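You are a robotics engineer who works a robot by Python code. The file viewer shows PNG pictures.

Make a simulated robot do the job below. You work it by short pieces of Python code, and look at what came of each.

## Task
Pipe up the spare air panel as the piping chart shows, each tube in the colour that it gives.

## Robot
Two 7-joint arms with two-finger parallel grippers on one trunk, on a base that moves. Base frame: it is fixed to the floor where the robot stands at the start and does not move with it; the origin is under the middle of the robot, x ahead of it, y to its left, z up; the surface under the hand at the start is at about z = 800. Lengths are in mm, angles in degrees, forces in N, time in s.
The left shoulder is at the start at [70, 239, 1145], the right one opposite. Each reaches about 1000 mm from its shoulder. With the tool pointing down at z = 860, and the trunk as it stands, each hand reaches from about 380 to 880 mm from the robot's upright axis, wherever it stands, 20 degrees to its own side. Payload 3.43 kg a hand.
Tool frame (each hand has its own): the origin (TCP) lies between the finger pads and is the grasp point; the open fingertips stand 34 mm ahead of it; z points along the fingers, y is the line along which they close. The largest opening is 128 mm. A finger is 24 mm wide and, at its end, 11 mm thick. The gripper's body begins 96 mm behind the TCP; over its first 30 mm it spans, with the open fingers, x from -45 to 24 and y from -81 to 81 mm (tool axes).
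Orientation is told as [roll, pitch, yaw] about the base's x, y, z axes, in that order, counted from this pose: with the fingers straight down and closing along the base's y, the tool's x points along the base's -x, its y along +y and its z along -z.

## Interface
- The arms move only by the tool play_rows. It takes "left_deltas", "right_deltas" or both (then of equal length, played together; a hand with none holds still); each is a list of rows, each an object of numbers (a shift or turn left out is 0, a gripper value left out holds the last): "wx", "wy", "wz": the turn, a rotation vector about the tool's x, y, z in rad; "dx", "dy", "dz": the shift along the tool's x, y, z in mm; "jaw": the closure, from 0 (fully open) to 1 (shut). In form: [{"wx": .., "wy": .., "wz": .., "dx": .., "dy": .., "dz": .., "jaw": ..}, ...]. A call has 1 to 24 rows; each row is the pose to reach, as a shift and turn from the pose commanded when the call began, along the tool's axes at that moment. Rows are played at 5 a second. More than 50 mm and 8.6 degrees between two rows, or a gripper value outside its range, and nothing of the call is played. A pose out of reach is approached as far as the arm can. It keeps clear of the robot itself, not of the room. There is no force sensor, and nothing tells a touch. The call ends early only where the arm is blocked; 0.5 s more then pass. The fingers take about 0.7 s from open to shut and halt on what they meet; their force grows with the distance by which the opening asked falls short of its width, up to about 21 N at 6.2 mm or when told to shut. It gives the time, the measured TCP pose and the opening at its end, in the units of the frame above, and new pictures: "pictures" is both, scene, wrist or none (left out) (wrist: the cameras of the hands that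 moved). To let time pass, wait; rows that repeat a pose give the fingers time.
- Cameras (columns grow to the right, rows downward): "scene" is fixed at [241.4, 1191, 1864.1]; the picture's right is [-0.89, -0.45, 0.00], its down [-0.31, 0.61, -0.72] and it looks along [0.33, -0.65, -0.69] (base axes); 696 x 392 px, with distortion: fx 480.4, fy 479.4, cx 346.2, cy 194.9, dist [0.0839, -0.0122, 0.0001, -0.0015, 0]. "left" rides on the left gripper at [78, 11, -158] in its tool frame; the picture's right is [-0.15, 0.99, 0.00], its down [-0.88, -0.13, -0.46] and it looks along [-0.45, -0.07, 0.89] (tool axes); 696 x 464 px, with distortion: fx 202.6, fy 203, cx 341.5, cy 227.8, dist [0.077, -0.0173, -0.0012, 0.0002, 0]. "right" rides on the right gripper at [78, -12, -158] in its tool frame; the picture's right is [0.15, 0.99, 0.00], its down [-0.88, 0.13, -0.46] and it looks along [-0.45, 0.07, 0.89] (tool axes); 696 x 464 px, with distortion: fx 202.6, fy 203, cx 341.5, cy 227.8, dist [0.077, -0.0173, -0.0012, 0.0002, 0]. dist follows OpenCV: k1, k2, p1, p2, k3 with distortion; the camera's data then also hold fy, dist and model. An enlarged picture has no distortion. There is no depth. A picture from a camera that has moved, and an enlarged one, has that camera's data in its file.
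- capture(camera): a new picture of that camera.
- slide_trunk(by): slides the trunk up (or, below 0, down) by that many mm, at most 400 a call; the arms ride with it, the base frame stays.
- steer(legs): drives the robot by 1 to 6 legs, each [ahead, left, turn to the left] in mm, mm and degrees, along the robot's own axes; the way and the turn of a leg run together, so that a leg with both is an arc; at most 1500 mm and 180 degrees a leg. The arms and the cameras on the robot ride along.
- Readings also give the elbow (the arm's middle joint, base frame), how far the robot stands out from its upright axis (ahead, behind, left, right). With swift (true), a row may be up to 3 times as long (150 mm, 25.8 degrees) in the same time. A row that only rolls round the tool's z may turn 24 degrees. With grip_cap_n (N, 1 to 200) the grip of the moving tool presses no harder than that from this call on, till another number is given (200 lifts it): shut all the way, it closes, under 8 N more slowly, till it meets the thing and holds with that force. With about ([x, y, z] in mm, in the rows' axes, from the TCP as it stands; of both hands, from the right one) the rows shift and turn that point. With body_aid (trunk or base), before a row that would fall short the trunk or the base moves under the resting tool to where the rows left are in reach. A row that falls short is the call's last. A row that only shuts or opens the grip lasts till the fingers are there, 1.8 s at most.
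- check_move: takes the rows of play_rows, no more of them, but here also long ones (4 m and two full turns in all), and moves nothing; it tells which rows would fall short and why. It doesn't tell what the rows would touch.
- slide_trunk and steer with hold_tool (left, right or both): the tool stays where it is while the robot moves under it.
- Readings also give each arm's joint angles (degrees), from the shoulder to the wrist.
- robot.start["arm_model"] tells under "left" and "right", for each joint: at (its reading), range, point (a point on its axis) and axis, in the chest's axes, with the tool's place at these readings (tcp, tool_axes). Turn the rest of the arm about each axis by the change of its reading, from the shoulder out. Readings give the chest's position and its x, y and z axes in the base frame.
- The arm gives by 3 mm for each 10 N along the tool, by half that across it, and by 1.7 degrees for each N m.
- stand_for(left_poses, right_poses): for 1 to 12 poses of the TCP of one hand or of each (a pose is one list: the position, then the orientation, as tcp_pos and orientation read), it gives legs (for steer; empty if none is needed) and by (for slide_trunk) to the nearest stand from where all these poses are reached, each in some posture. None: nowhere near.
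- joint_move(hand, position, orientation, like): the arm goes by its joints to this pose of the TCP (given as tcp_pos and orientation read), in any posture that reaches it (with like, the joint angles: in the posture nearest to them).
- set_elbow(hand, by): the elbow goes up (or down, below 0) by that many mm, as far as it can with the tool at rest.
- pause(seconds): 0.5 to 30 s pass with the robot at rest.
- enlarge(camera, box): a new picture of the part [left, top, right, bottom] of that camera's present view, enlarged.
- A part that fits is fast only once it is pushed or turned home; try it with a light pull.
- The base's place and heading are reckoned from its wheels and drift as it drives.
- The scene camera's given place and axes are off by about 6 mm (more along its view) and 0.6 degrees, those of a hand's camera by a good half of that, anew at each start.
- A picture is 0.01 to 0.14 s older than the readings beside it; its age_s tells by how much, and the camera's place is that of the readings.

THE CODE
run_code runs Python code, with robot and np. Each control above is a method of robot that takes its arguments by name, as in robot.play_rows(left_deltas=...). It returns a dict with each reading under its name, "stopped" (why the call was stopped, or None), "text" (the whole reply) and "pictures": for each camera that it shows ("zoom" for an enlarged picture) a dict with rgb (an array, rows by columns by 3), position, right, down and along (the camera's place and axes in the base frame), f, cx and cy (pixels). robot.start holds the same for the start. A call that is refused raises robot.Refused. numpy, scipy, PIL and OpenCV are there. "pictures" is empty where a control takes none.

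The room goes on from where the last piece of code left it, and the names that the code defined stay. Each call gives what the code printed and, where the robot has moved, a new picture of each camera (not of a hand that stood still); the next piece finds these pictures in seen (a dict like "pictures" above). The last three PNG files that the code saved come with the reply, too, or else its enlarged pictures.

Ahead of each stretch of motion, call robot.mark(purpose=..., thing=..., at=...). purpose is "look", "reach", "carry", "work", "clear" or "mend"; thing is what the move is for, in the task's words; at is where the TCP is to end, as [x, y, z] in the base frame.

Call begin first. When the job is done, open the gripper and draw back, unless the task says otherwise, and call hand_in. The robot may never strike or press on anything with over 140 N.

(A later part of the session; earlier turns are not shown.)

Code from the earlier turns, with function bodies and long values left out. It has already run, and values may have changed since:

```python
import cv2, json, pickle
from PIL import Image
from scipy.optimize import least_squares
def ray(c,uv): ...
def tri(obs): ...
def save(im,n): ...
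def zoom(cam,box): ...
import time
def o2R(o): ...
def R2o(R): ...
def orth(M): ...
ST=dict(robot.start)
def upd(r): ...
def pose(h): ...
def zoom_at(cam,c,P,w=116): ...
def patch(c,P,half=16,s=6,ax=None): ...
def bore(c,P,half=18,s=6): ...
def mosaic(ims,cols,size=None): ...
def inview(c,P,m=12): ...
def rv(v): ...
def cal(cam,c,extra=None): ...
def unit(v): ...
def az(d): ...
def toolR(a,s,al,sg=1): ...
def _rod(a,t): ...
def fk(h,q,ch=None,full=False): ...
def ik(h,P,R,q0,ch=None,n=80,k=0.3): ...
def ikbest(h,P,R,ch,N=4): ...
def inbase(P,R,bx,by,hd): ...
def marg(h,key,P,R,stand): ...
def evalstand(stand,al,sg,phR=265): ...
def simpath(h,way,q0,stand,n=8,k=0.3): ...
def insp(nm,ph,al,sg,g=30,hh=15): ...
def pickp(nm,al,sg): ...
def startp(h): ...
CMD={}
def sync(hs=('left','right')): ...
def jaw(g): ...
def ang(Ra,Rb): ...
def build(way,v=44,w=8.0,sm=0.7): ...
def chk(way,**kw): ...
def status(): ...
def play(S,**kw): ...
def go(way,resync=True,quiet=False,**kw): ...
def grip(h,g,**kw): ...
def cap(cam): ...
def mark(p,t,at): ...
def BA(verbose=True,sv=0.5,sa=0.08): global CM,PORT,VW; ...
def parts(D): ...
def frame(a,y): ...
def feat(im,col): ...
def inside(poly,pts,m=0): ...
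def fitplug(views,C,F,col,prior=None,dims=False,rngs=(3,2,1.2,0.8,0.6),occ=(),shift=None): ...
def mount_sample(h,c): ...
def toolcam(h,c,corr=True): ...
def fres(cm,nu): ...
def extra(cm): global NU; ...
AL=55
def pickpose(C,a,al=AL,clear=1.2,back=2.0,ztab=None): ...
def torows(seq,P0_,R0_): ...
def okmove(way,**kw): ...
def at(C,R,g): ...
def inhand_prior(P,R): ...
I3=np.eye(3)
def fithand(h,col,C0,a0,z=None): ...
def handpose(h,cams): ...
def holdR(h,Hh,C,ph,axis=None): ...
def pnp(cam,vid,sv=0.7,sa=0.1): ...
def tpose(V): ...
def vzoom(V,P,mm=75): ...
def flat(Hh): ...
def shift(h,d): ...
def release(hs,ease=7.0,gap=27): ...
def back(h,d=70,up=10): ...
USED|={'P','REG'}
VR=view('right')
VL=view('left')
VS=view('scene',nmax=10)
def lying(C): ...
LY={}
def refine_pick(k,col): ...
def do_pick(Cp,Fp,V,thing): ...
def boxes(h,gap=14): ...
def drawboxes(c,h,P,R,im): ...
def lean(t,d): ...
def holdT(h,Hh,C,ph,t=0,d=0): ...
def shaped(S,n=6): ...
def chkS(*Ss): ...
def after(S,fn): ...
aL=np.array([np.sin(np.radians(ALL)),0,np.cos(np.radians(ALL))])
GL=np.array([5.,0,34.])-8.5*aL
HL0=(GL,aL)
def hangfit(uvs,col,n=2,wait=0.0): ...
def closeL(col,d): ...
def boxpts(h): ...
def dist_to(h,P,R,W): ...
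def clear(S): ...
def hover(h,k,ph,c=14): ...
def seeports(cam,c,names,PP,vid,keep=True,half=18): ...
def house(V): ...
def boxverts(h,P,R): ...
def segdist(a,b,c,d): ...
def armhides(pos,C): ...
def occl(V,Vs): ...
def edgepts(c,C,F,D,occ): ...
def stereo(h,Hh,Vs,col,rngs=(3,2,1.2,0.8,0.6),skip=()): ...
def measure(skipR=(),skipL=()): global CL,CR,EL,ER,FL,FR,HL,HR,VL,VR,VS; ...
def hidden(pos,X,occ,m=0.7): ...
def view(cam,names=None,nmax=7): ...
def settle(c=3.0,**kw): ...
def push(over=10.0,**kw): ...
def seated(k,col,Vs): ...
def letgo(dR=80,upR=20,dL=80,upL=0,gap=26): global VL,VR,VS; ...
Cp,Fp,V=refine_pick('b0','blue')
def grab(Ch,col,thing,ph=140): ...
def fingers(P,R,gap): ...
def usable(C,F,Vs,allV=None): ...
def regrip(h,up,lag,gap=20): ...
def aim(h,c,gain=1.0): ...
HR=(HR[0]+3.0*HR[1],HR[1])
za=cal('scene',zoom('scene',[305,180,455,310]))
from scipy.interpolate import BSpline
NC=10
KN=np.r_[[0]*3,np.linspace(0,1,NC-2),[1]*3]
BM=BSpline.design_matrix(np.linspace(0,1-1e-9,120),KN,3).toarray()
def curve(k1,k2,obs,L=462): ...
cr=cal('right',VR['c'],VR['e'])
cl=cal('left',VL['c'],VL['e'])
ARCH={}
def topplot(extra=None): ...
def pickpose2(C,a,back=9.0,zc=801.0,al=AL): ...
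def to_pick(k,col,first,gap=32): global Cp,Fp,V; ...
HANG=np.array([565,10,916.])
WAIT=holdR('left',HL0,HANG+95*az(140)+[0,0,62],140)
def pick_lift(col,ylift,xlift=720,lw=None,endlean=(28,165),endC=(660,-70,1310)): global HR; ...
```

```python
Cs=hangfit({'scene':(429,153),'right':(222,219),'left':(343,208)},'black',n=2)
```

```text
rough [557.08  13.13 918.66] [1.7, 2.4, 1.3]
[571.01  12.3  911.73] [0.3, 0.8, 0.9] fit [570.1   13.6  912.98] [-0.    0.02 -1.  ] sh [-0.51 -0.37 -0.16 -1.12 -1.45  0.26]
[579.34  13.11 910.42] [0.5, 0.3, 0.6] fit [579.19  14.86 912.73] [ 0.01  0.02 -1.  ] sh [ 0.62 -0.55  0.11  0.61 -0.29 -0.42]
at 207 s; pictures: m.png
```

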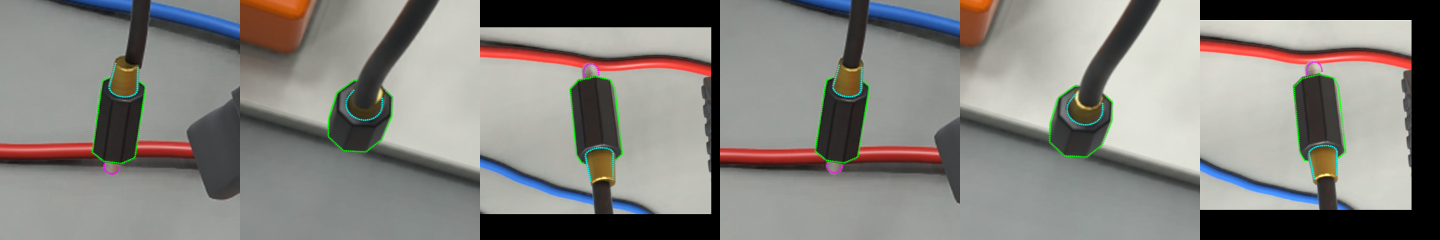

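```python
HL=grab(np.array([574.5,14.5,912.8]),'black','black tube, second plug'); status()
```

```text
6 rows; every row is in reach
6 rows t 211.2 {'left': ([-1.7, 0.8, 1.5], np.float64(0.32))}
expected along 4.2 across -2.4; seen along 4.3, across -4.8, y 2.5 150
gap 13.8
left [-3.29  0.05 28.81] 38.2 along -0.7 across -3.3
L [560.3, 25.5, 933.6] [0.5, -38.0, -40.4] gap 13.8 q [58, 3, -79, 103, 43, -70, 25] el [280, 403, 1052]
R [654.0, -96.5, 1327.6] [37.9, 42.5, -60.2] gap 13.6 q [57, 78, -16, 117, -73, 75, -36] el [458, -500, 1248]
at 214 s; pictures: scene, left, m.png
```

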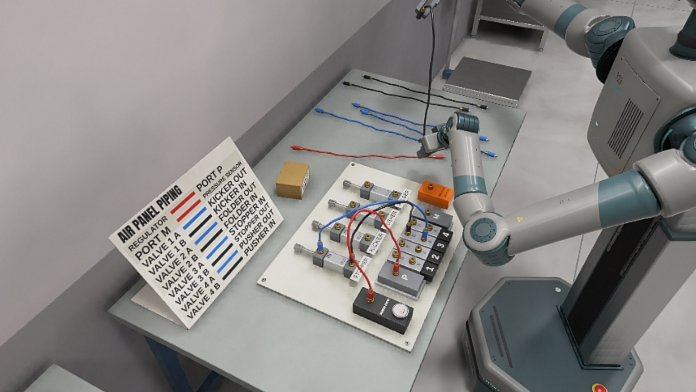

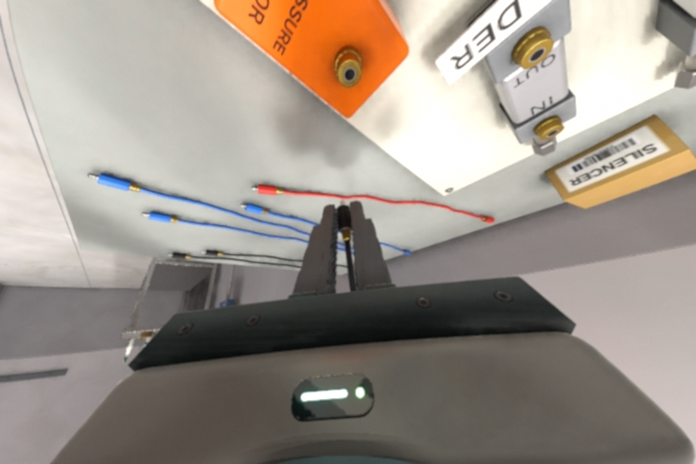

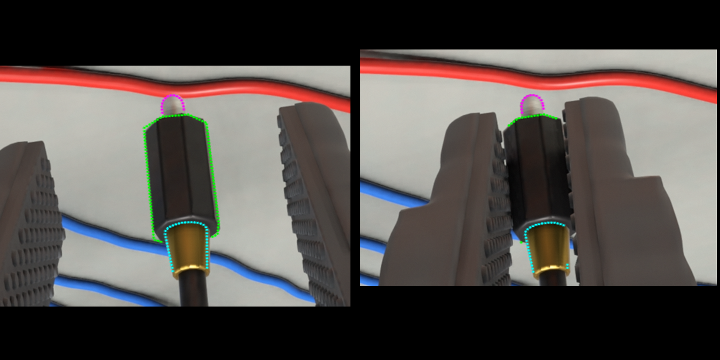

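```python
sync(); JOB=dict(R='KI',L='1B',phR=272,phL=178,col='black')
way=[{'left':holdR('left',HL,[545,40,985],145),'right':holdT('right',HR,[668,-20,1300],270,26,168)},
     {'left':holdR('left',HL,[455,220,1100],160),'right':holdT('right',HR,[690,200,1230],270,15,180)},
     {'left':holdR('left',HL,[448,385,1100],172),'right':holdT('right',HR,[690,360,1130],272,5,180)}]
S1=build(way,v=40); clear(S1)
S2=after(S1,lambda:build([{'left':holdR('left',HL,[458,390,945],178),'right':hover('right','KI',272,90),'v':34},
     {'left':hover('left','1B',178,26),'right':hover('right','KI',272,28),'v':26},{'left':hover('left','1B',178,12),'right':hover('right','KI',272,12),'v':7}])); clear(S2)
if chkS(S1,S2):
    mark('carry','black tube to KICKER IN and valve 1 B',S2['right'][-1][0]); play(S1); status()
```

```text
hand clearance, plug distance: [(271, 401), (257, 374), (242, 344), (232, 321), (224, 302), (222, 287), (222, 276), (219, 270), (218, 266), (218, 260), (215, 254), (213, 249), (213, 246), (212, 245), (211, 245)]
hand clearance, plug distance: [(210, 244), (210, 242), (209, 240), (207, 238), (204, 236), (197, 228), (182, 212), (166, 197), (158, 189), (157, 188), (157, 188), (157, 188)]
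[15, 12] every row is in reach
L [428.6, 389.4, 1119.5] [-0.5, -38.3, -7.9] gap 13.8 q [64, 45, -50, 134, 63, -88, 40] el [81, 635, 1157]
R [688.8, 333.1, 1147.1] [8.7, 56.3, -80.7] gap 13.6 q [64, 25, -44, 89, -106, 65, -19] el [573, -146, 1122]
at 221 s; pictures: scene, right, left
```

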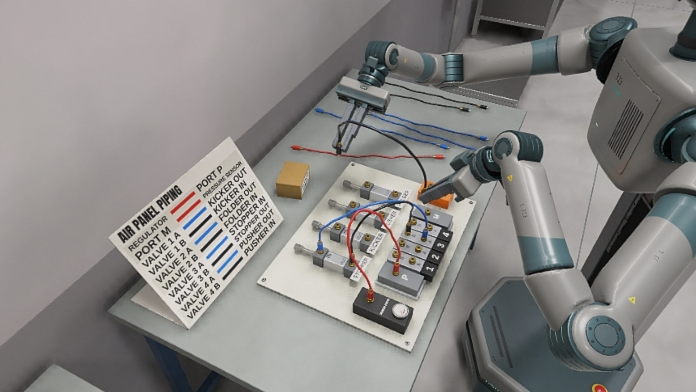

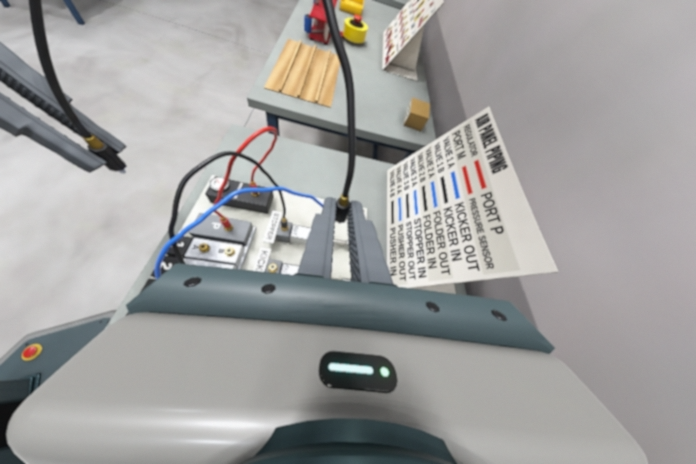

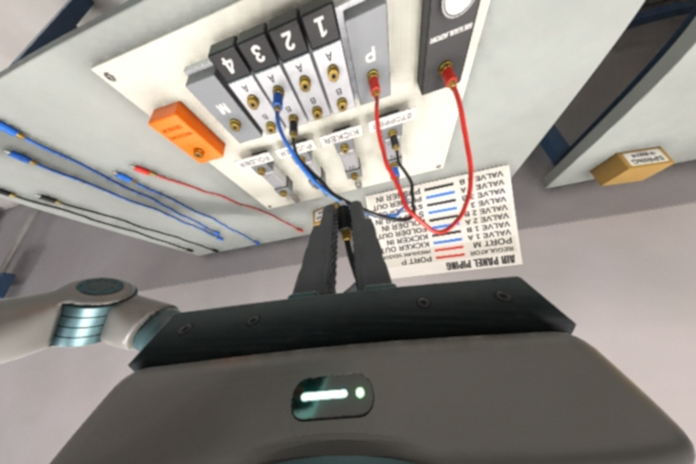

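```python
measure(); im0=np.array(Image.open('m.png')); save(im0,'m0.png')
S2=build([{'left':holdR('left',HL,[458,390,945],178),'right':hover('right','KI',272,90),'v':34},
     {'left':hover('left','1B',178,26),'right':hover('right','KI',272,28),'v':26},{'left':hover('left','1B',178,12),'right':hover('right','KI',272,12),'v':7}])
play(S2); status(); measure()
```

```text
['KO', '1B', '1A'] [ 0.46  0.5   0.02 -0.07  0.07 -0.04] ['1A', '2A', '1B', '2B', '4A', '4B', 'M'] [ 0.33  0.45  0.22 -0.07  0.05 -0.01]
right ['right', 'scene'] g [ 0.62 -0.25 33.99] angle 57.1 sd [0.15 0.21 0.28] n 159 cost 7.7 axis [0.092, -0.004, -0.996]
left ['left', 'right', 'scene'] g [-4.15 -0.28 31.12] angle 40.9 sd [0.15 0.14 0.1 ] n 284 cost 13.2 axis [-0.05, -0.018, -0.999]
tip-port R [  0.67 -11.24 242.99] L [-52.91  -4.55 211.9 ] | lag R [-0.46  0.27 -0.08] L [ 1.69  1.72 -1.27]
L [482.9, 389.8, 916.7] [-0.3, -40.9, -2.0] gap 13.8 q [44, 40, -61, 121, 33, -70, 40] el [55, 587, 1036]
R [693.1, 344.5, 914.8] [0.3, 56.9, -88.1] gap 13.6 q [48, 20, -46, 73, -103, 51, -40] el [515, -139, 1016]
['KO', '4B', '2B', '1B', '2A'] [-0.01  0.73 -0.82 -0.06  0.   -0.09] ['1A', '2A', '1B', '2B', '4A', 'M'] [-0.12  0.01 -0.63  0.01 -0.01 -0.05]
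right ['right', 'left', 'scene'] g [ 1.01 -0.25 33.31] angle 58.4 sd [0.16 0.18 0.23] n 165 cost 7.4 axis [0.001, -0.024, -1.0]
left ['left', 'right', 'scene'] g [-4.44 -0.15 31.74] angle 37.8 sd [0.16 0.16 0.12] n 269 cost 15.5 axis [0.053, -0.03, -0.998]
tip-port R [ 1.25 -1.13 10.58] L [ 4.39 -1.59  9.65] | lag R [ 1.18 -0.22 -2.09] L [ 2.64 -0.79 -2.07]
at 224 s; pictures: scene, right, left, m0.png, m.png
```

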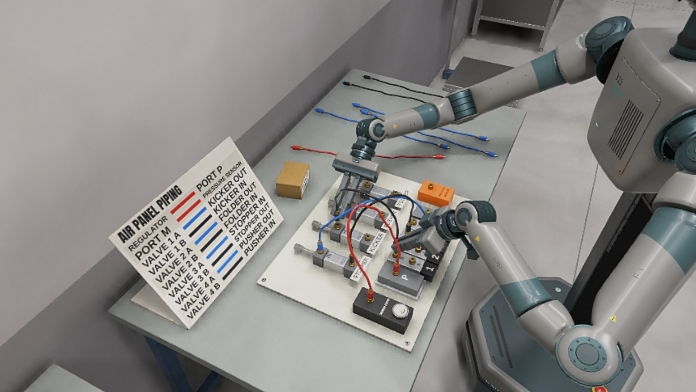

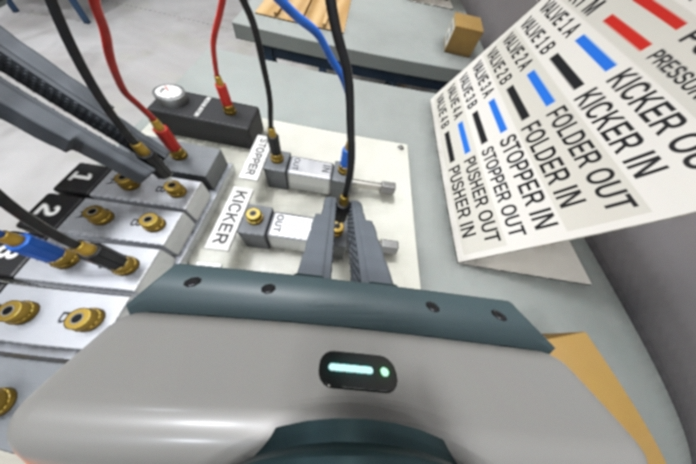

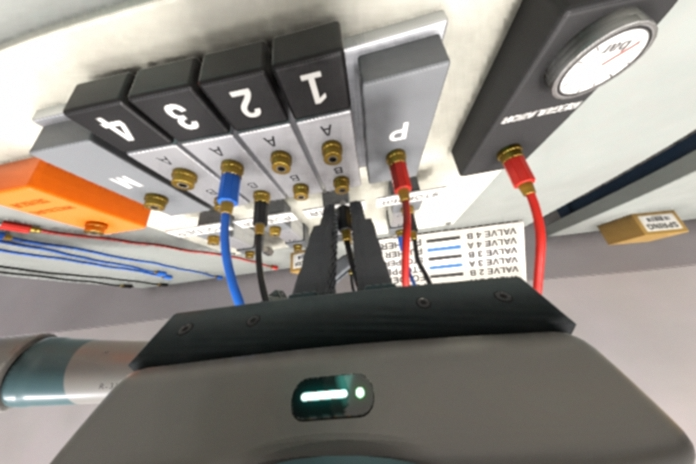

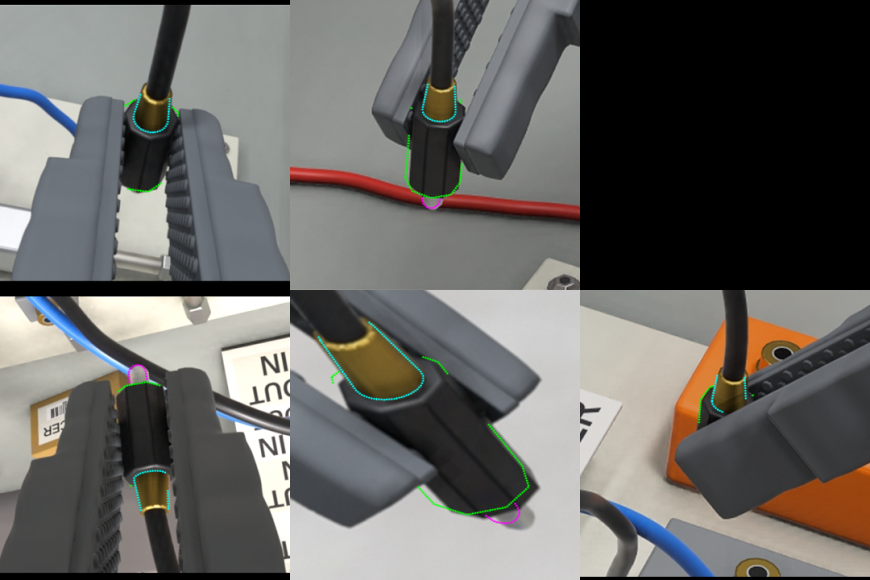

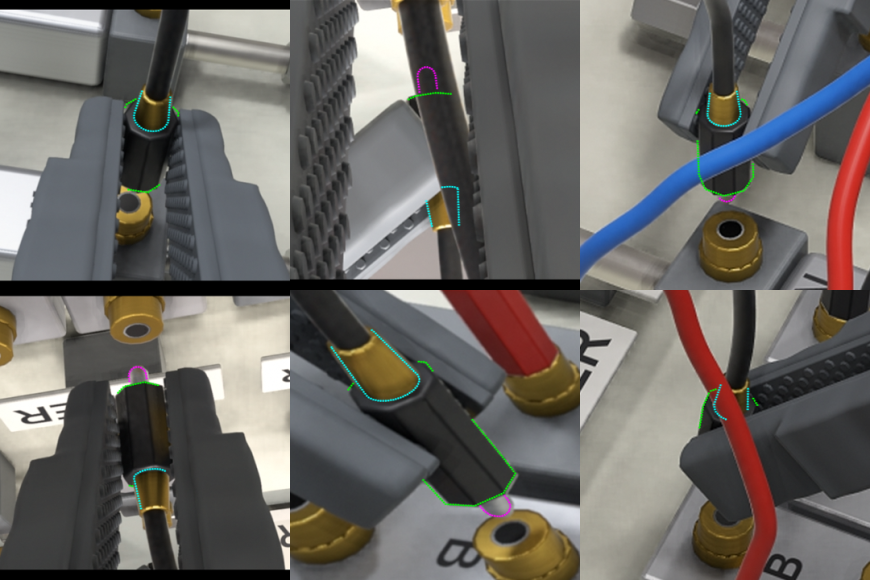

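```python
def center(c=2.5,gain=1.0,hs=('left','right'),**kw):
    T={h:aim(h,c,gain) for h in hs}; d=max(np.linalg.norm(T[h][0]-CMD[h][0]) for h in hs)
    go([dict(T,v=4.5,w=2.5)],resync=False,quiet=True,sm=0.4); measure(**kw)
center(gain=0.9,skipR=('left',),skipL=('scene',))
```

```text
['KO', '4B', '2B', '1B', '2A'] [-0.13  1.06  0.08 -0.1   0.05 -0.02] ['1A', '2A', '1B', '2B', '4A', 'M'] [ 0.51 -0.    0.21  0.    0.02  0.02]
right ['right', 'scene'] g [ 0.88 -0.37 33.58] angle 58.5 sd [0.15 0.21 0.28] n 153 cost 8.5 axis [-0.007, -0.005, -1.0]
left ['left', 'right'] g [-4.48 -0.09 31.88] angle 37.2 sd [0.17 0.17 0.13] n 226 cost 12.7 axis [0.015, -0.018, -1.0]
tip-port R [ 0.36 -0.09  3.37] L [0.02 0.13 2.84] | lag R [ 1.67 -0.21 -0.89] L [ 1.63 -0.19 -1.8 ]
at 225 s; pictures: scene, right, left, m.png
```

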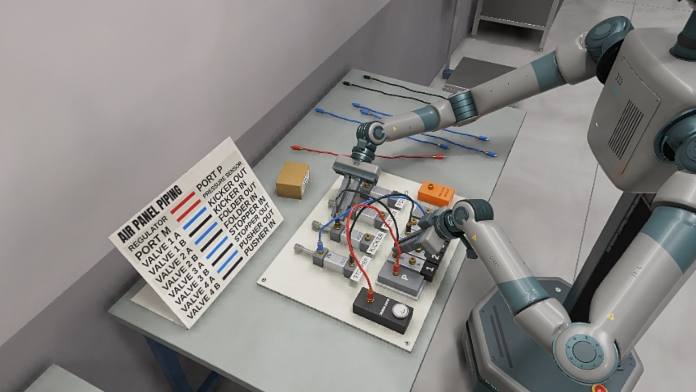

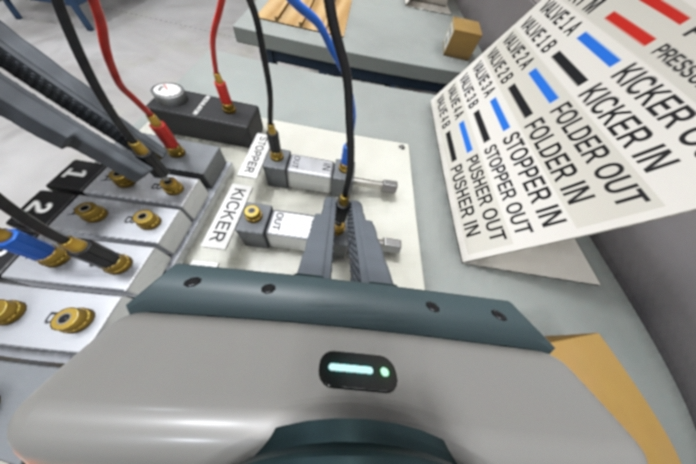

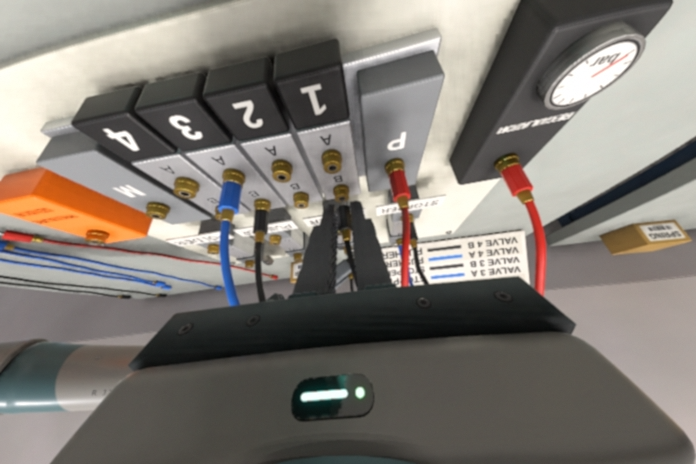

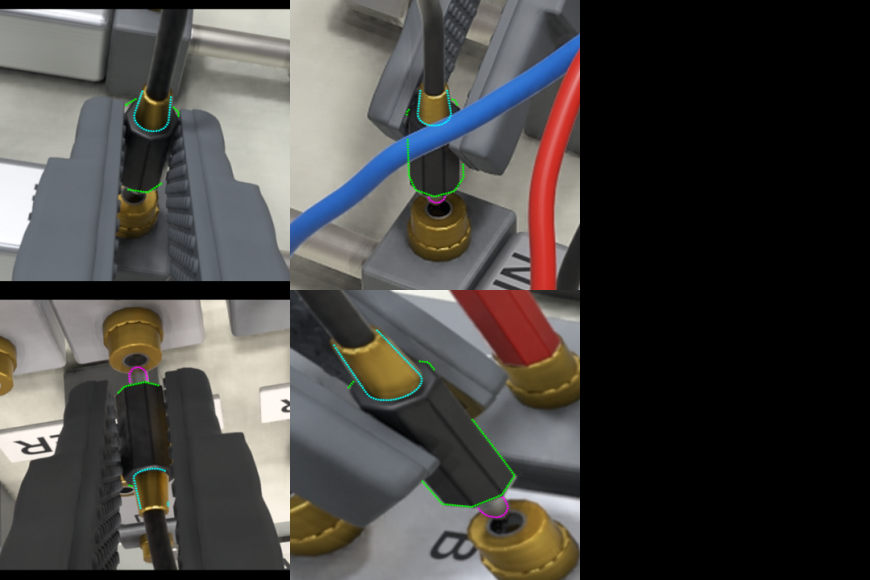

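```python
def push(over=9.5,**kw):
    a={'right':shift('right',[-ER[0]*.7,-ER[1]*.7,-ER[2]*.5]),'left':shift('left',[-EL[0]*.7,-EL[1]*.7,-EL[2]*.5]),'n':1}
    b={'right':shift('right',[-ER[0]*.7,-ER[1]*.7,-ER[2]-9.3-over]),'left':shift('left',[-EL[0]*.7,-EL[1]*.7,-EL[2]-9.3-over]),'v':4.5}
    global LAG0; LAG0={'right':(tpose(VR)[0]-CMD['right'][0])[2],'left':(tpose(VL)[0]-CMD['left'][0])[2]}
    mark('work','%s tube into its fittings'%JOB['col'],b['right'][0]+[0,0,over]); go([a,b],resync=False,quiet=True,sm=0.3); measure(**kw); print('FACE GAP R %.2f L %.2f'%(ER[2]+9.5,EL[2]+9.5),ST['right_finger_gap'],ST['left_finger_gap'])
push(skipR=('left',),skipL=('scene',))
```

```text
['KO', '4B', '2B', '2A'] [ 0.08 -0.03  0.36  0.01  0.04 -0.01] ['1A', '2A', '2B', '4A', 'M'] [ 0.41 -0.57  0.49  0.04  0.06 -0.06]
right ['right', 'scene'] g [ 0.77 -0.32 34.14] angle 57.3 sd [0.15 0.21 0.27] n 147 cost 7.6 axis [0.002, 0.035, -0.999]
left ['left', 'right'] g [-5.14 -0.11 31.78] angle 37.4 sd [0.2  0.13 0.11] n 211 cost 11.5 axis [0.031, -0.0, -1.0]
tip-port R [-0.21  0.4  -8.91] L [ 0.9  -0.07 -9.  ] | lag R [ 0.98 -1.42  8.79] L [ 1.31 -0.78  7.06]
FACE GAP R 0.59 L 0.50 13.6 13.8
at 227 s; pictures: scene, right, left, m.png
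```

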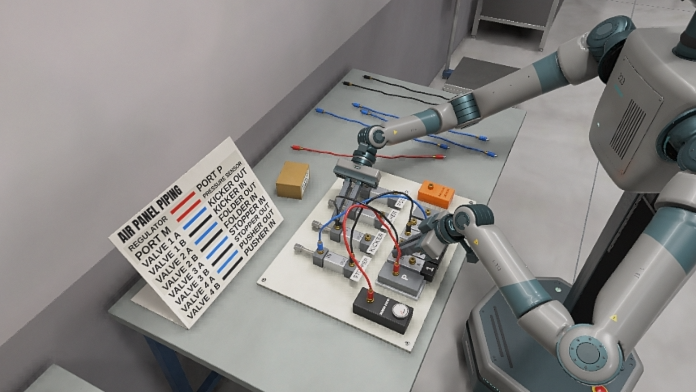

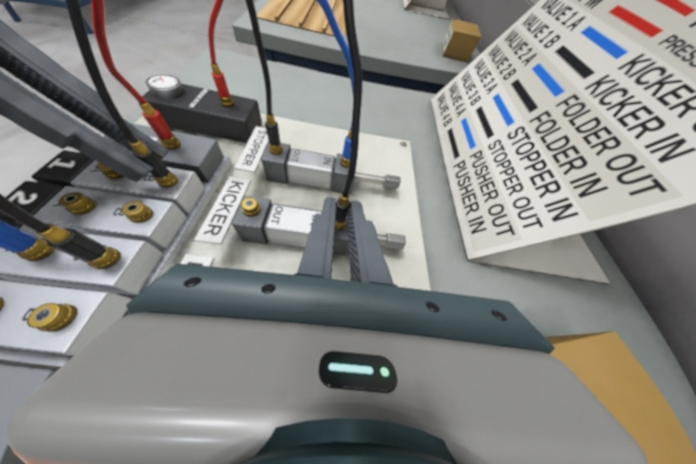

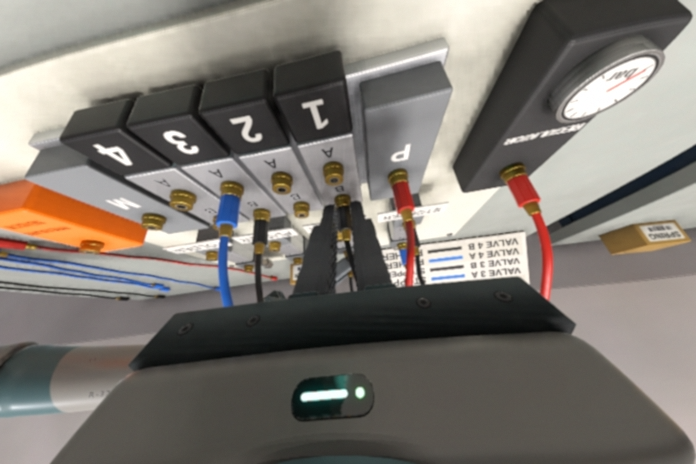

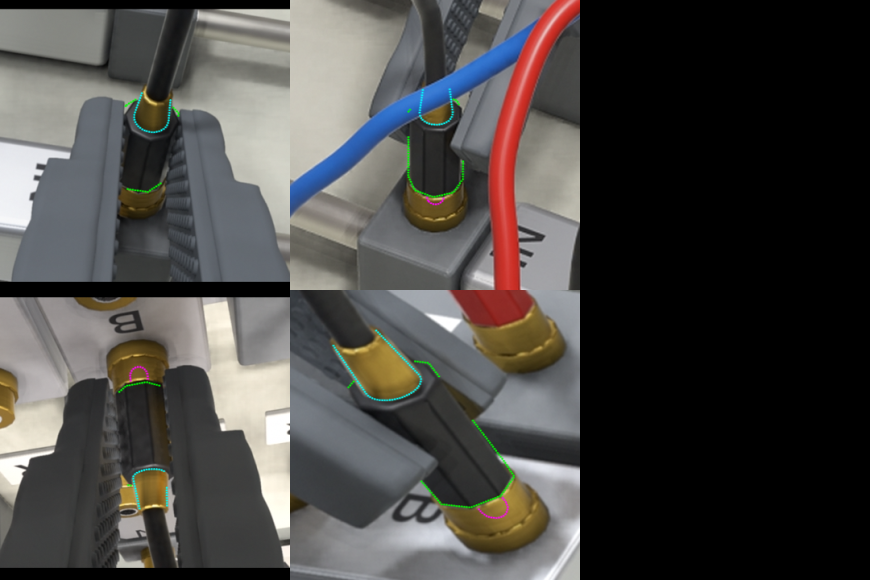

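```python
def letgo(dR=80,upR=20,dL=60,upL=5,gap=26,press=0,outL=0):
    global VR,VL,VS
    lag={'right':(tpose(VR)[0]-CMD['right'][0])[2],'left':(tpose(VL)[0]-CMD['left'][0])[2]}
    S={}
    for h in lag:
        P0_,R=CMD[h]; P=P0_+[0,0,max(0,lag[h]-LAG0[h]-2.5)]; S[h]=([(P0_-[0,0,press],R,1.0)]*2 if press else [])+[(P,R,1.0),(P,R,jaw(gap))]
    mark('clear','%s tube'%JOB['col'],back('right',dR,upR)[0]); play(S)
    bl=back('left',dL,upL); bl=(bl[0]+outL*az(JOB['phL']),bl[1])
    go([{'left':bl,'right':back('right',dR,upR),'v':25}],resync=False,quiet=True); status(); USED.update([JOB['R'],JOB['L']])
    time.sleep(1); VR=view('right'); VL=view('left'); VS=dict(cam='scene',c=cap('scene'),e=np.zeros(6)); print(VR['ports'],VL['ports'])
    sz=(290,290); pad=lambda L:[cv2.resize(i,sz,interpolation=cv2.INTER_AREA) for i in L]+[np.zeros((*sz,3),np.uint8)]*(3-len(L))
    save(mosaic(pad(seated(JOB['R'],JOB['col'],[VR,VL,VS]))+pad(seated(JOB['L'],JOB['col'],[VL,VR,VS])),3),'m.png')
letgo(press=1.5,upR=30,dL=75,outL=20)
```

```text
L [414.2, 393.2, 958.2] [0.2, -38.1, -2.4] gap 25.8 q [44, 47, -58, 133, 38, -78, 43] el [18, 612, 1064]
R [693.5, 276.5, 963.2] [-0.1, 58.2, -88.3] gap 26.6 q [46, 29, -43, 85, -99, 54, -36] el [522, -209, 1024]
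['UI', '4B', 'M', 'KO', '4A', '2B'] ['1A', '2A', '4A', '2B', '4B', 'M', 'KO']
KI ['right', 'left', 'scene'] face-port [0.05 0.23 0.23] tilt 0.4 n 386 cost 20.2
1B ['left', 'right', 'scene'] face-port [-0.11 -0.05  0.09] tilt 0.4 n 434 cost 25.7
at 230 s; pictures: scene, right, left, m.png
```

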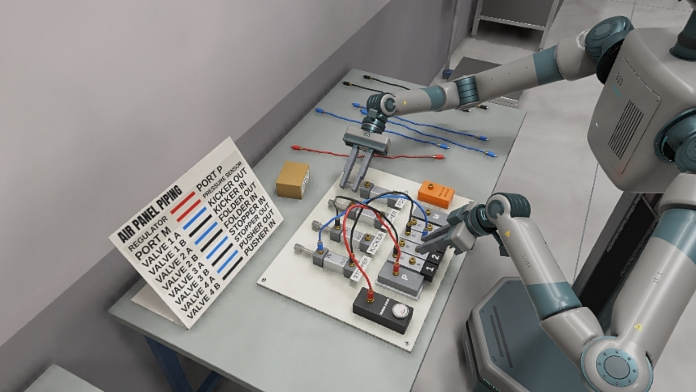

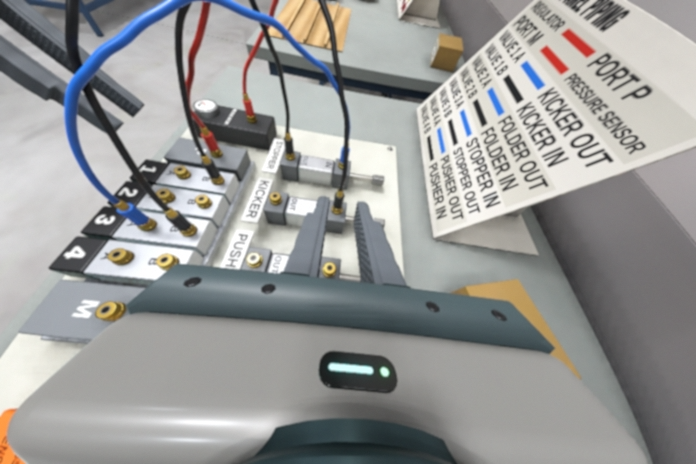

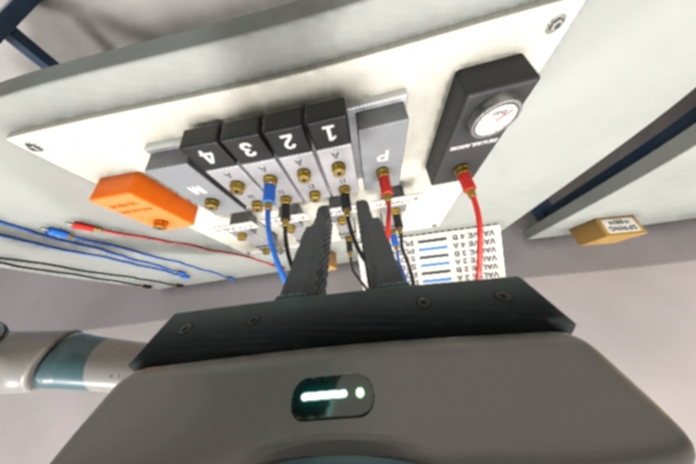

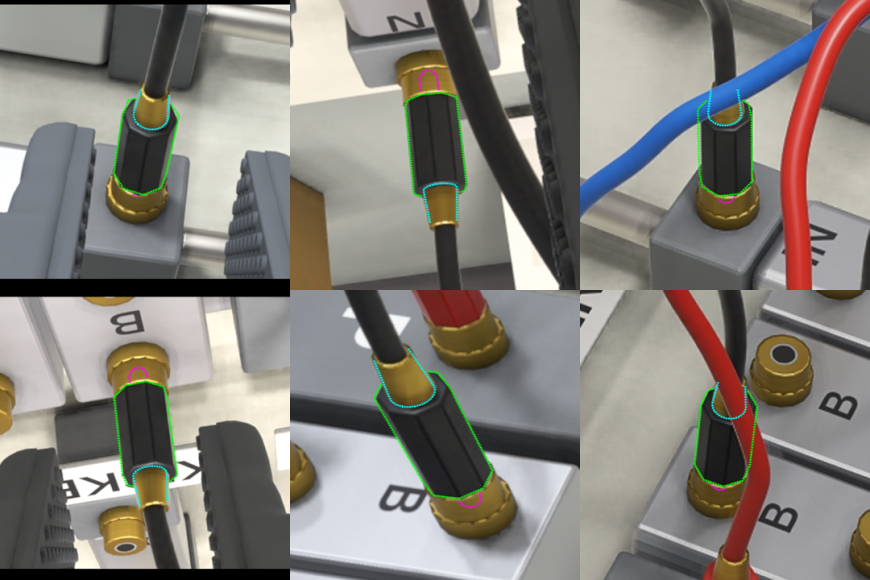

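```python
to_pick('b3','blue',[-10,-100,35])
```

```text
23 rows; every row is in reach
22 rows t 235.8 {'right': ([-0.6, -1.0, 0.3], np.float64(0.32))}
L [414.0, 392.7, 957.4] [0.3, -38.1, -2.4] gap 25.8 q [45, 47, -59, 133, 39, -78, 44] el [18, 614, 1071]
R [603.7, -188.4, 873.4] [-0.3, -34.8, -179.1] gap 31.7 q [48, 62, -61, 88, -82, 103, 50] el [500, -421, 1136]
b3 moved [-1.97  0.43  0.23] az 179.9 n 130 cost 11.1 cam-tcp [ 0.71 -0.56  0.65]
at 236 s; pictures: scene, right, m.png
```

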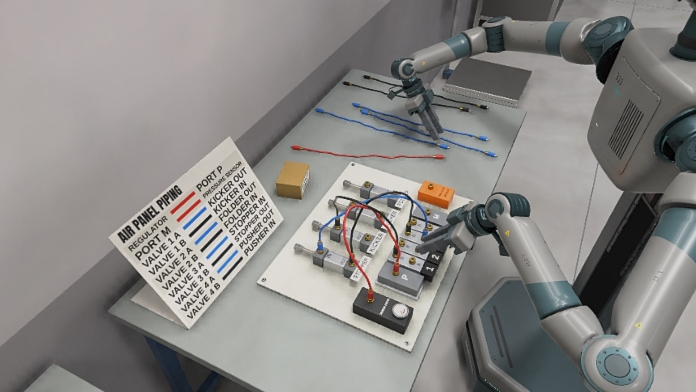

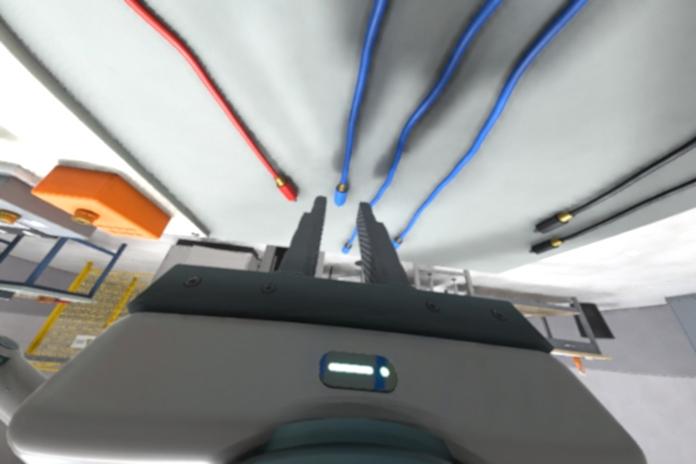

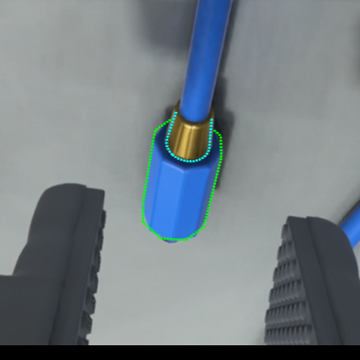

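```python
pick_lift('blue',-183)
```

```text
5 rows t 237.0 {'right': ([1.1, -1.0, -1.2], np.float64(0.39))}
right gap 13.6
expected in tool [-0.76 -0.76 34.75] pose [ 580.32 -188.18  835.21] [   0.02  -35.36 -179.73]
[20, 15] every row is in reach
L [480.5, 83.4, 1000.9] [-0.3, -37.8, -39.8] gap 55.8 q [57, 12, -71, 123, 47, -83, 30] el [246, 466, 1058]
R [645.7, -94.1, 1328.8] [37.9, 42.1, -60.8] gap 13.7 q [61, 80, -22, 118, -72, 72, -36] el [447, -509, 1265]
at 246 s; pictures: scene, right, left
```

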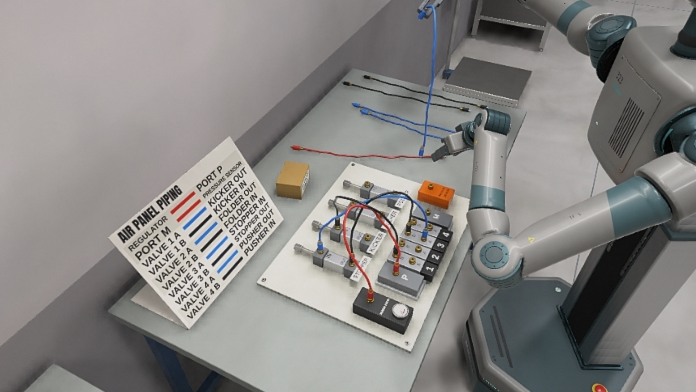

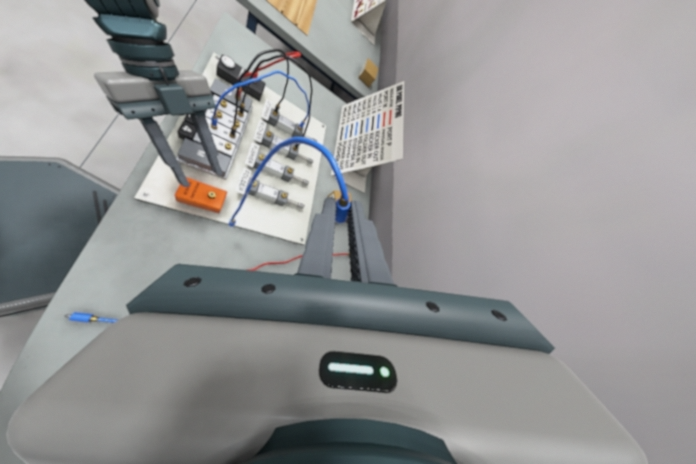

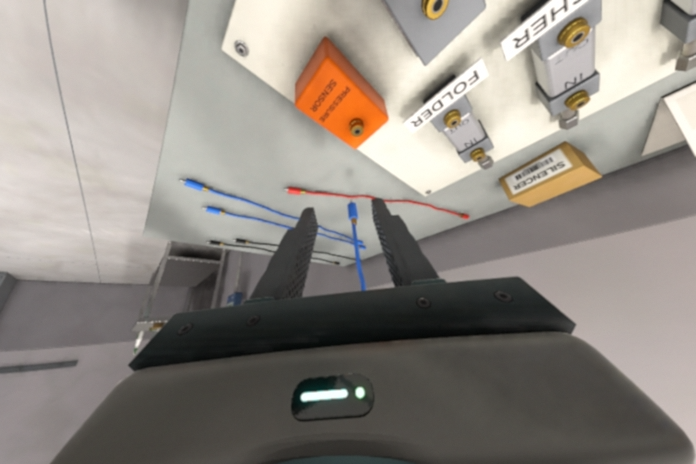

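```python
Cs=hangfit({'scene':(422,152),'right':(232,222),'left':(353,210)},'blue',n=3)
```

```text
rough [577.19  14.77 915.71] [1.4, 0.4, 1.2]
[580.35  19.58 914.32] [1.2, 0.6, 1.0] fit [580.64  19.51 915.29] [ 0.03  0.01 -1.  ] sh [-0.19 -1.39 -1.05 -1.15 -0.74 -0.39]
[575.25  19.15 913.83] [0.1, 0.1, 0.1] fit [576.54  18.89 914.16] [ 0.02  0.01 -1.  ] sh [ 0.99 -0.56 -0.65 -1.49 -0.37  0.14]
[574.2   25.38 917.89] [0.2, 0.1, 0.1] fit [575.05  25.77 918.74] [ 0.02  0.02 -1.  ] sh [ 0.87 -0.44 -0.34 -0.76 -0.48  0.15]
at 254 s; pictures: m.png
```

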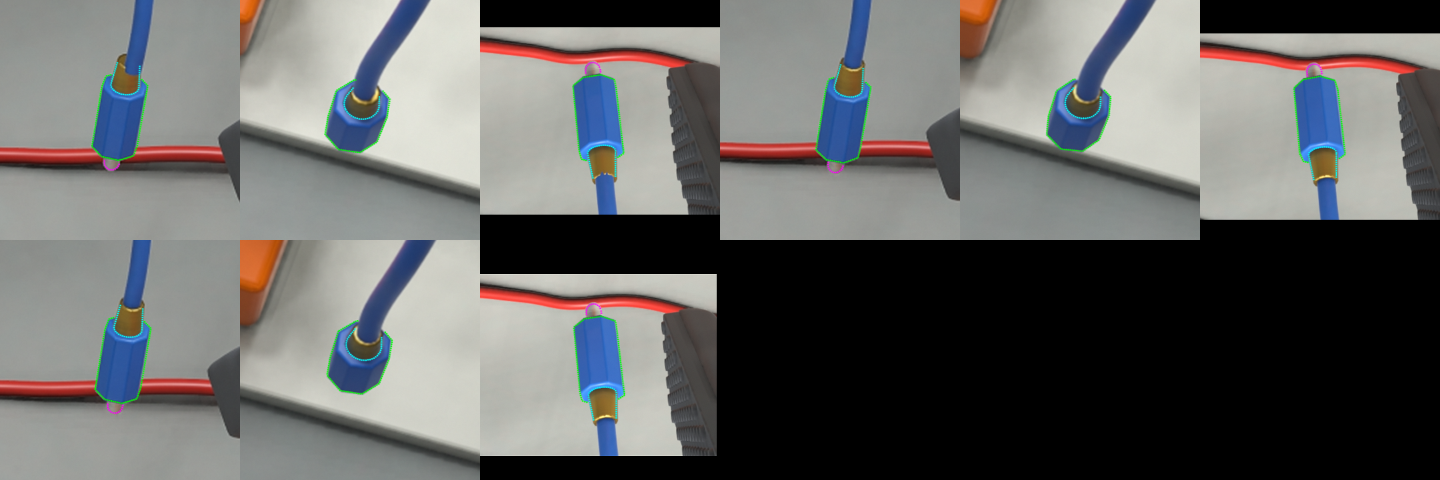

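```python
def grab(Ch,col,thing,ph=140):
    Pg,RL=holdR('left',HL0,Ch,ph); sync(['left'])
    way=[{'left':(Pg+40*az(ph)+[0,0,16],RL),'lj':50,'v':36},{'left':(Pg+[0,0,1.5]-2.0*az(ph),RL),'v':24}]
    if not okmove(way): return None
    mark('reach',thing,Pg); go(way)
    c=cap('left'); P,R=handpose('left',[c]); ge=R.T@(Ch-P); n=np.cross(I3[1],aL)
    z=zoom_at('left',toolcam('left',c),GL,w=80)
    C,F,I=fitplug([toolcam('left',z)],ge,frame(aL,I3[1]),col,occ=fingers(np.zeros(3),I3,50),rngs=(7,5,4,3,2,1.2,.8),prior=lambda C,F:np.r_[(C-ge)@aL/0.7,(F[:,2]-aL)/0.03]); d=C-GL
    print('expected along %.1f across %.1f; seen along %.1f, across %.1f, y %.1f'%((ge-GL)@aL,(ge-GL)@n,d@aL,d@n,d[1]),I['n'])
    if abs(d@aL-2)>7 or abs(d@n)>9 or abs(d[1])>15: save(mosaic(I['ims']+[z['rgb']],2),'m.png'); print('not closing'); return None
    al=d@aL; corr=0.7*(al-2.5) if abs(al-2.8)>2.3 else 0
    P,R=CMD['left']; dd=R@aL*corr
    play({'left':[(P+dd*0.8,R,jaw(42)),(P+dd,R,jaw(28)),(P+dd,R,1.0)] if corr else [(P,R,1.0)]}); time.sleep(.6); print('gap',ST['left_finger_gap'])
    g0=GL+(al-corr)*aL+(ge-GL)@n*n
    z=zoom_at('left',toolcam('left',cap('left')),GL,w=80); pr=inhand_prior(np.zeros(3),I3)
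    C,F,I2=fitplug([toolcam('left',z)],g0,frame(aL,I3[1]),col,occ=fingers(np.zeros(3),I3,13),rngs=(4,3,2,1.2,.8),prior=lambda C,F:np.r_[pr(C,F),(C-g0)/1.0,(F[:,2]-aL)/0.02])
    print('left',C,'%.1f'%np.degrees(np.arctan2(F[0,2],F[2,2])),'along %.1f across %.1f'%((C-GL)@aL,(C-GL)@n))
    save(mosaic(I['ims']+I2['ims'],2),'m.png'); return flat((C,F[:,2]))
HL=grab(np.array([576.5,22,916.5]),'blue','blue tube, second plug'); status()
```

```text
6 rows; every row is in reach
6 rows t 258.1 {'left': ([-0.2, 0.7, -1.7], np.float64(0.31))}
expected along 0.6 across 1.6; seen along -0.6, across 1.7, y -0.3 153
gap 14.0
left [ 3.29 -0.   27.93] 37.7 along 2.7 across 2.4
L [565.7, 32.1, 941.1] [-0.1, -38.1, -39.9] gap 14.0 q [55, 2, -74, 103, 43, -73, 22] el [270, 401, 1039]
R [645.8, -94.4, 1328.7] [37.9, 42.1, -60.8] gap 13.6 q [61, 80, -22, 118, -72, 72, -36] el [448, -510, 1262]
at 261 s; pictures: scene, left, m.png
```

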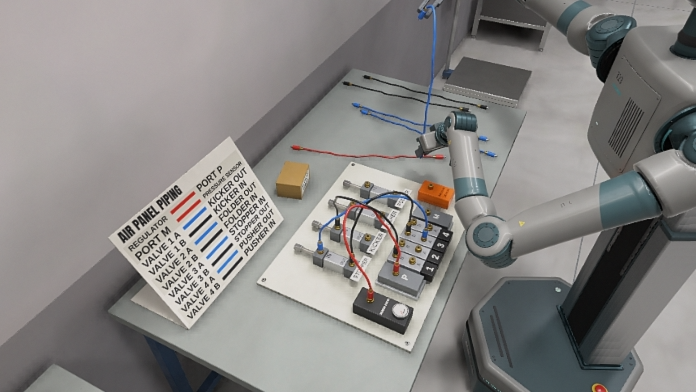

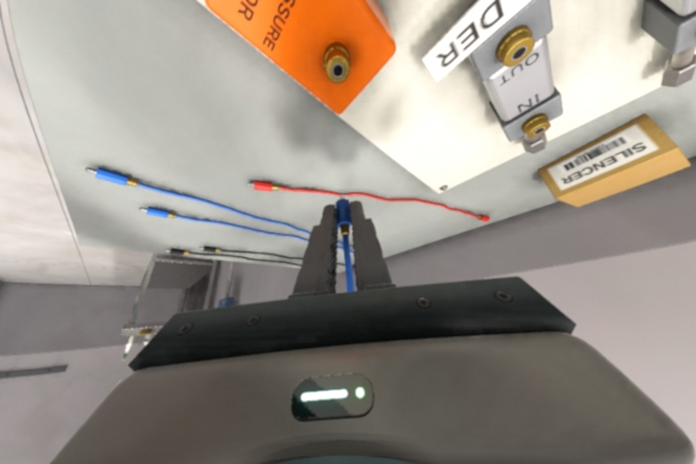

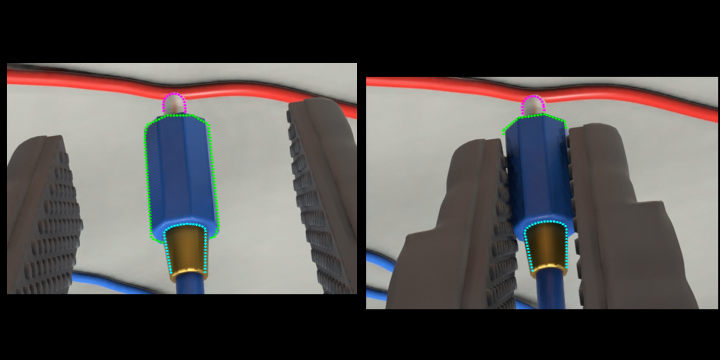

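```python
sync(); JOB=dict(R='KO',L='1A',phR=282,phL=174,col='blue')
way=[{'left':holdR('left',HL,[545,45,985],145),'right':holdT('right',HR,[660,-20,1300],270,26,168)},
     {'left':holdR('left',HL,[440,220,1100],158),'right':holdT('right',HR,[650,170,1230],275,15,175)},
     {'left':holdR('left',HL,[435,385,1095],168),'right':holdT('right',HR,[620,305,1110],282,5,170)}]
S1=build(way,v=40); clear(S1)
def S2f(): return build([{'left':holdR('left',HL,[447,390,965],174),'right':holdR('right',HR,[602,340,955],282),'v':34},
     {'left':hover('left','1A',174,26),'right':hover('right','KO',282,28),'v':26},{'left':hover('left','1A',174,12),'right':hover('right','KO',282,12),'v':7}])
S2=after(S1,S2f); clear(S2)
if chkS(S1,S2):
    mark('carry','blue tube to KICKER OUT and valve 1 A',S2['right'][-1][0]); play(S1); measure(); save(np.array(Image.open('m.png')),'m0.png'); play(S2f()); status(); measure()
```

```text
hand clearance, plug distance: [(261, 396), (246, 369), (232, 340), (221, 317), (213, 297), (209, 280), (210, 267), (214, 257), (213, 249), (203, 237), (191, 225), (179, 214), (169, 206), (164, 203), (162, 202)]
hand clearance, plug distance: [(159, 199), (153, 192), (145, 185), (138, 177), (130, 170), (123, 162), (115, 153), (108, 145), (105, 141), (104, 141), (104, 141), (104, 141)]
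[15, 12] every row is in reach
['2B', '2A', '1A'] [-0.01  0.21 -0.08 -0.03 -0.01 -0.  ] ['1A', '2A', '2B', '4A', '4B', 'M', 'KO'] [ 0.06 -0.34  0.34  0.01  0.04  0.02]
right ['right', 'left', 'scene'] g [ 0.42 -0.27 33.57] angle 57.5 sd [0.11 0.16 0.22] n 215 cost 8.0 axis [0.086, -0.02, -0.996]
left ['left', 'right'] g [ 2.21 -0.04 31.08] angle 36.8 sd [0.17 0.11 0.13] n 202 cost 9.6 axis [0.013, -0.01, -1.0]
tip-port R [ 29.21 -65.57 227.08] L [-17.29  -4.8  210.01] | lag R [3.44 1.21 0.96] L [0.26 0.43 2.46]
L [437.9, 391.2, 925.4] [0.4, -37.1, -6.0] gap 13.9 q [39, 43, -54, 127, 39, -76, 33] el [21, 590, 1030]
R [602.1, 345.3, 918.1] [0.4, 57.4, -77.5] gap 13.6 q [47, 23, -52, 84, -98, 51, -40] el [514, -163, 1014]
['2B', '2A', '1A'] [ 0.04  0.25  0.3  -0.03  0.02 -0.02] ['1A', '2A', '2B', '4A', '4B', 'M'] [ 0.98  0.91  0.09 -0.05  0.03 -0.04]
right ['right', 'left', 'scene'] g [-0.13 -0.32 34.52] angle 58.1 sd [0.11 0.17 0.23] n 176 cost 7.7 axis [0.001, -0.012, -1.0]
left ['left', 'right', 'scene'] g [ 2.42  0.14 30.56] angle 36.6 sd [0.17 0.11 0.14] n 191 cost 7.8 axis [0.007, -0.008, -1.0]
tip-port R [ 1.7  -0.36 13.63] L [-1.43  0.19 14.35] | lag R [ 1.84 -0.56  2.64] L [-1.25  0.02  1.99]
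at 272 s; pictures: scene, right, left, m0.png, m.png
```

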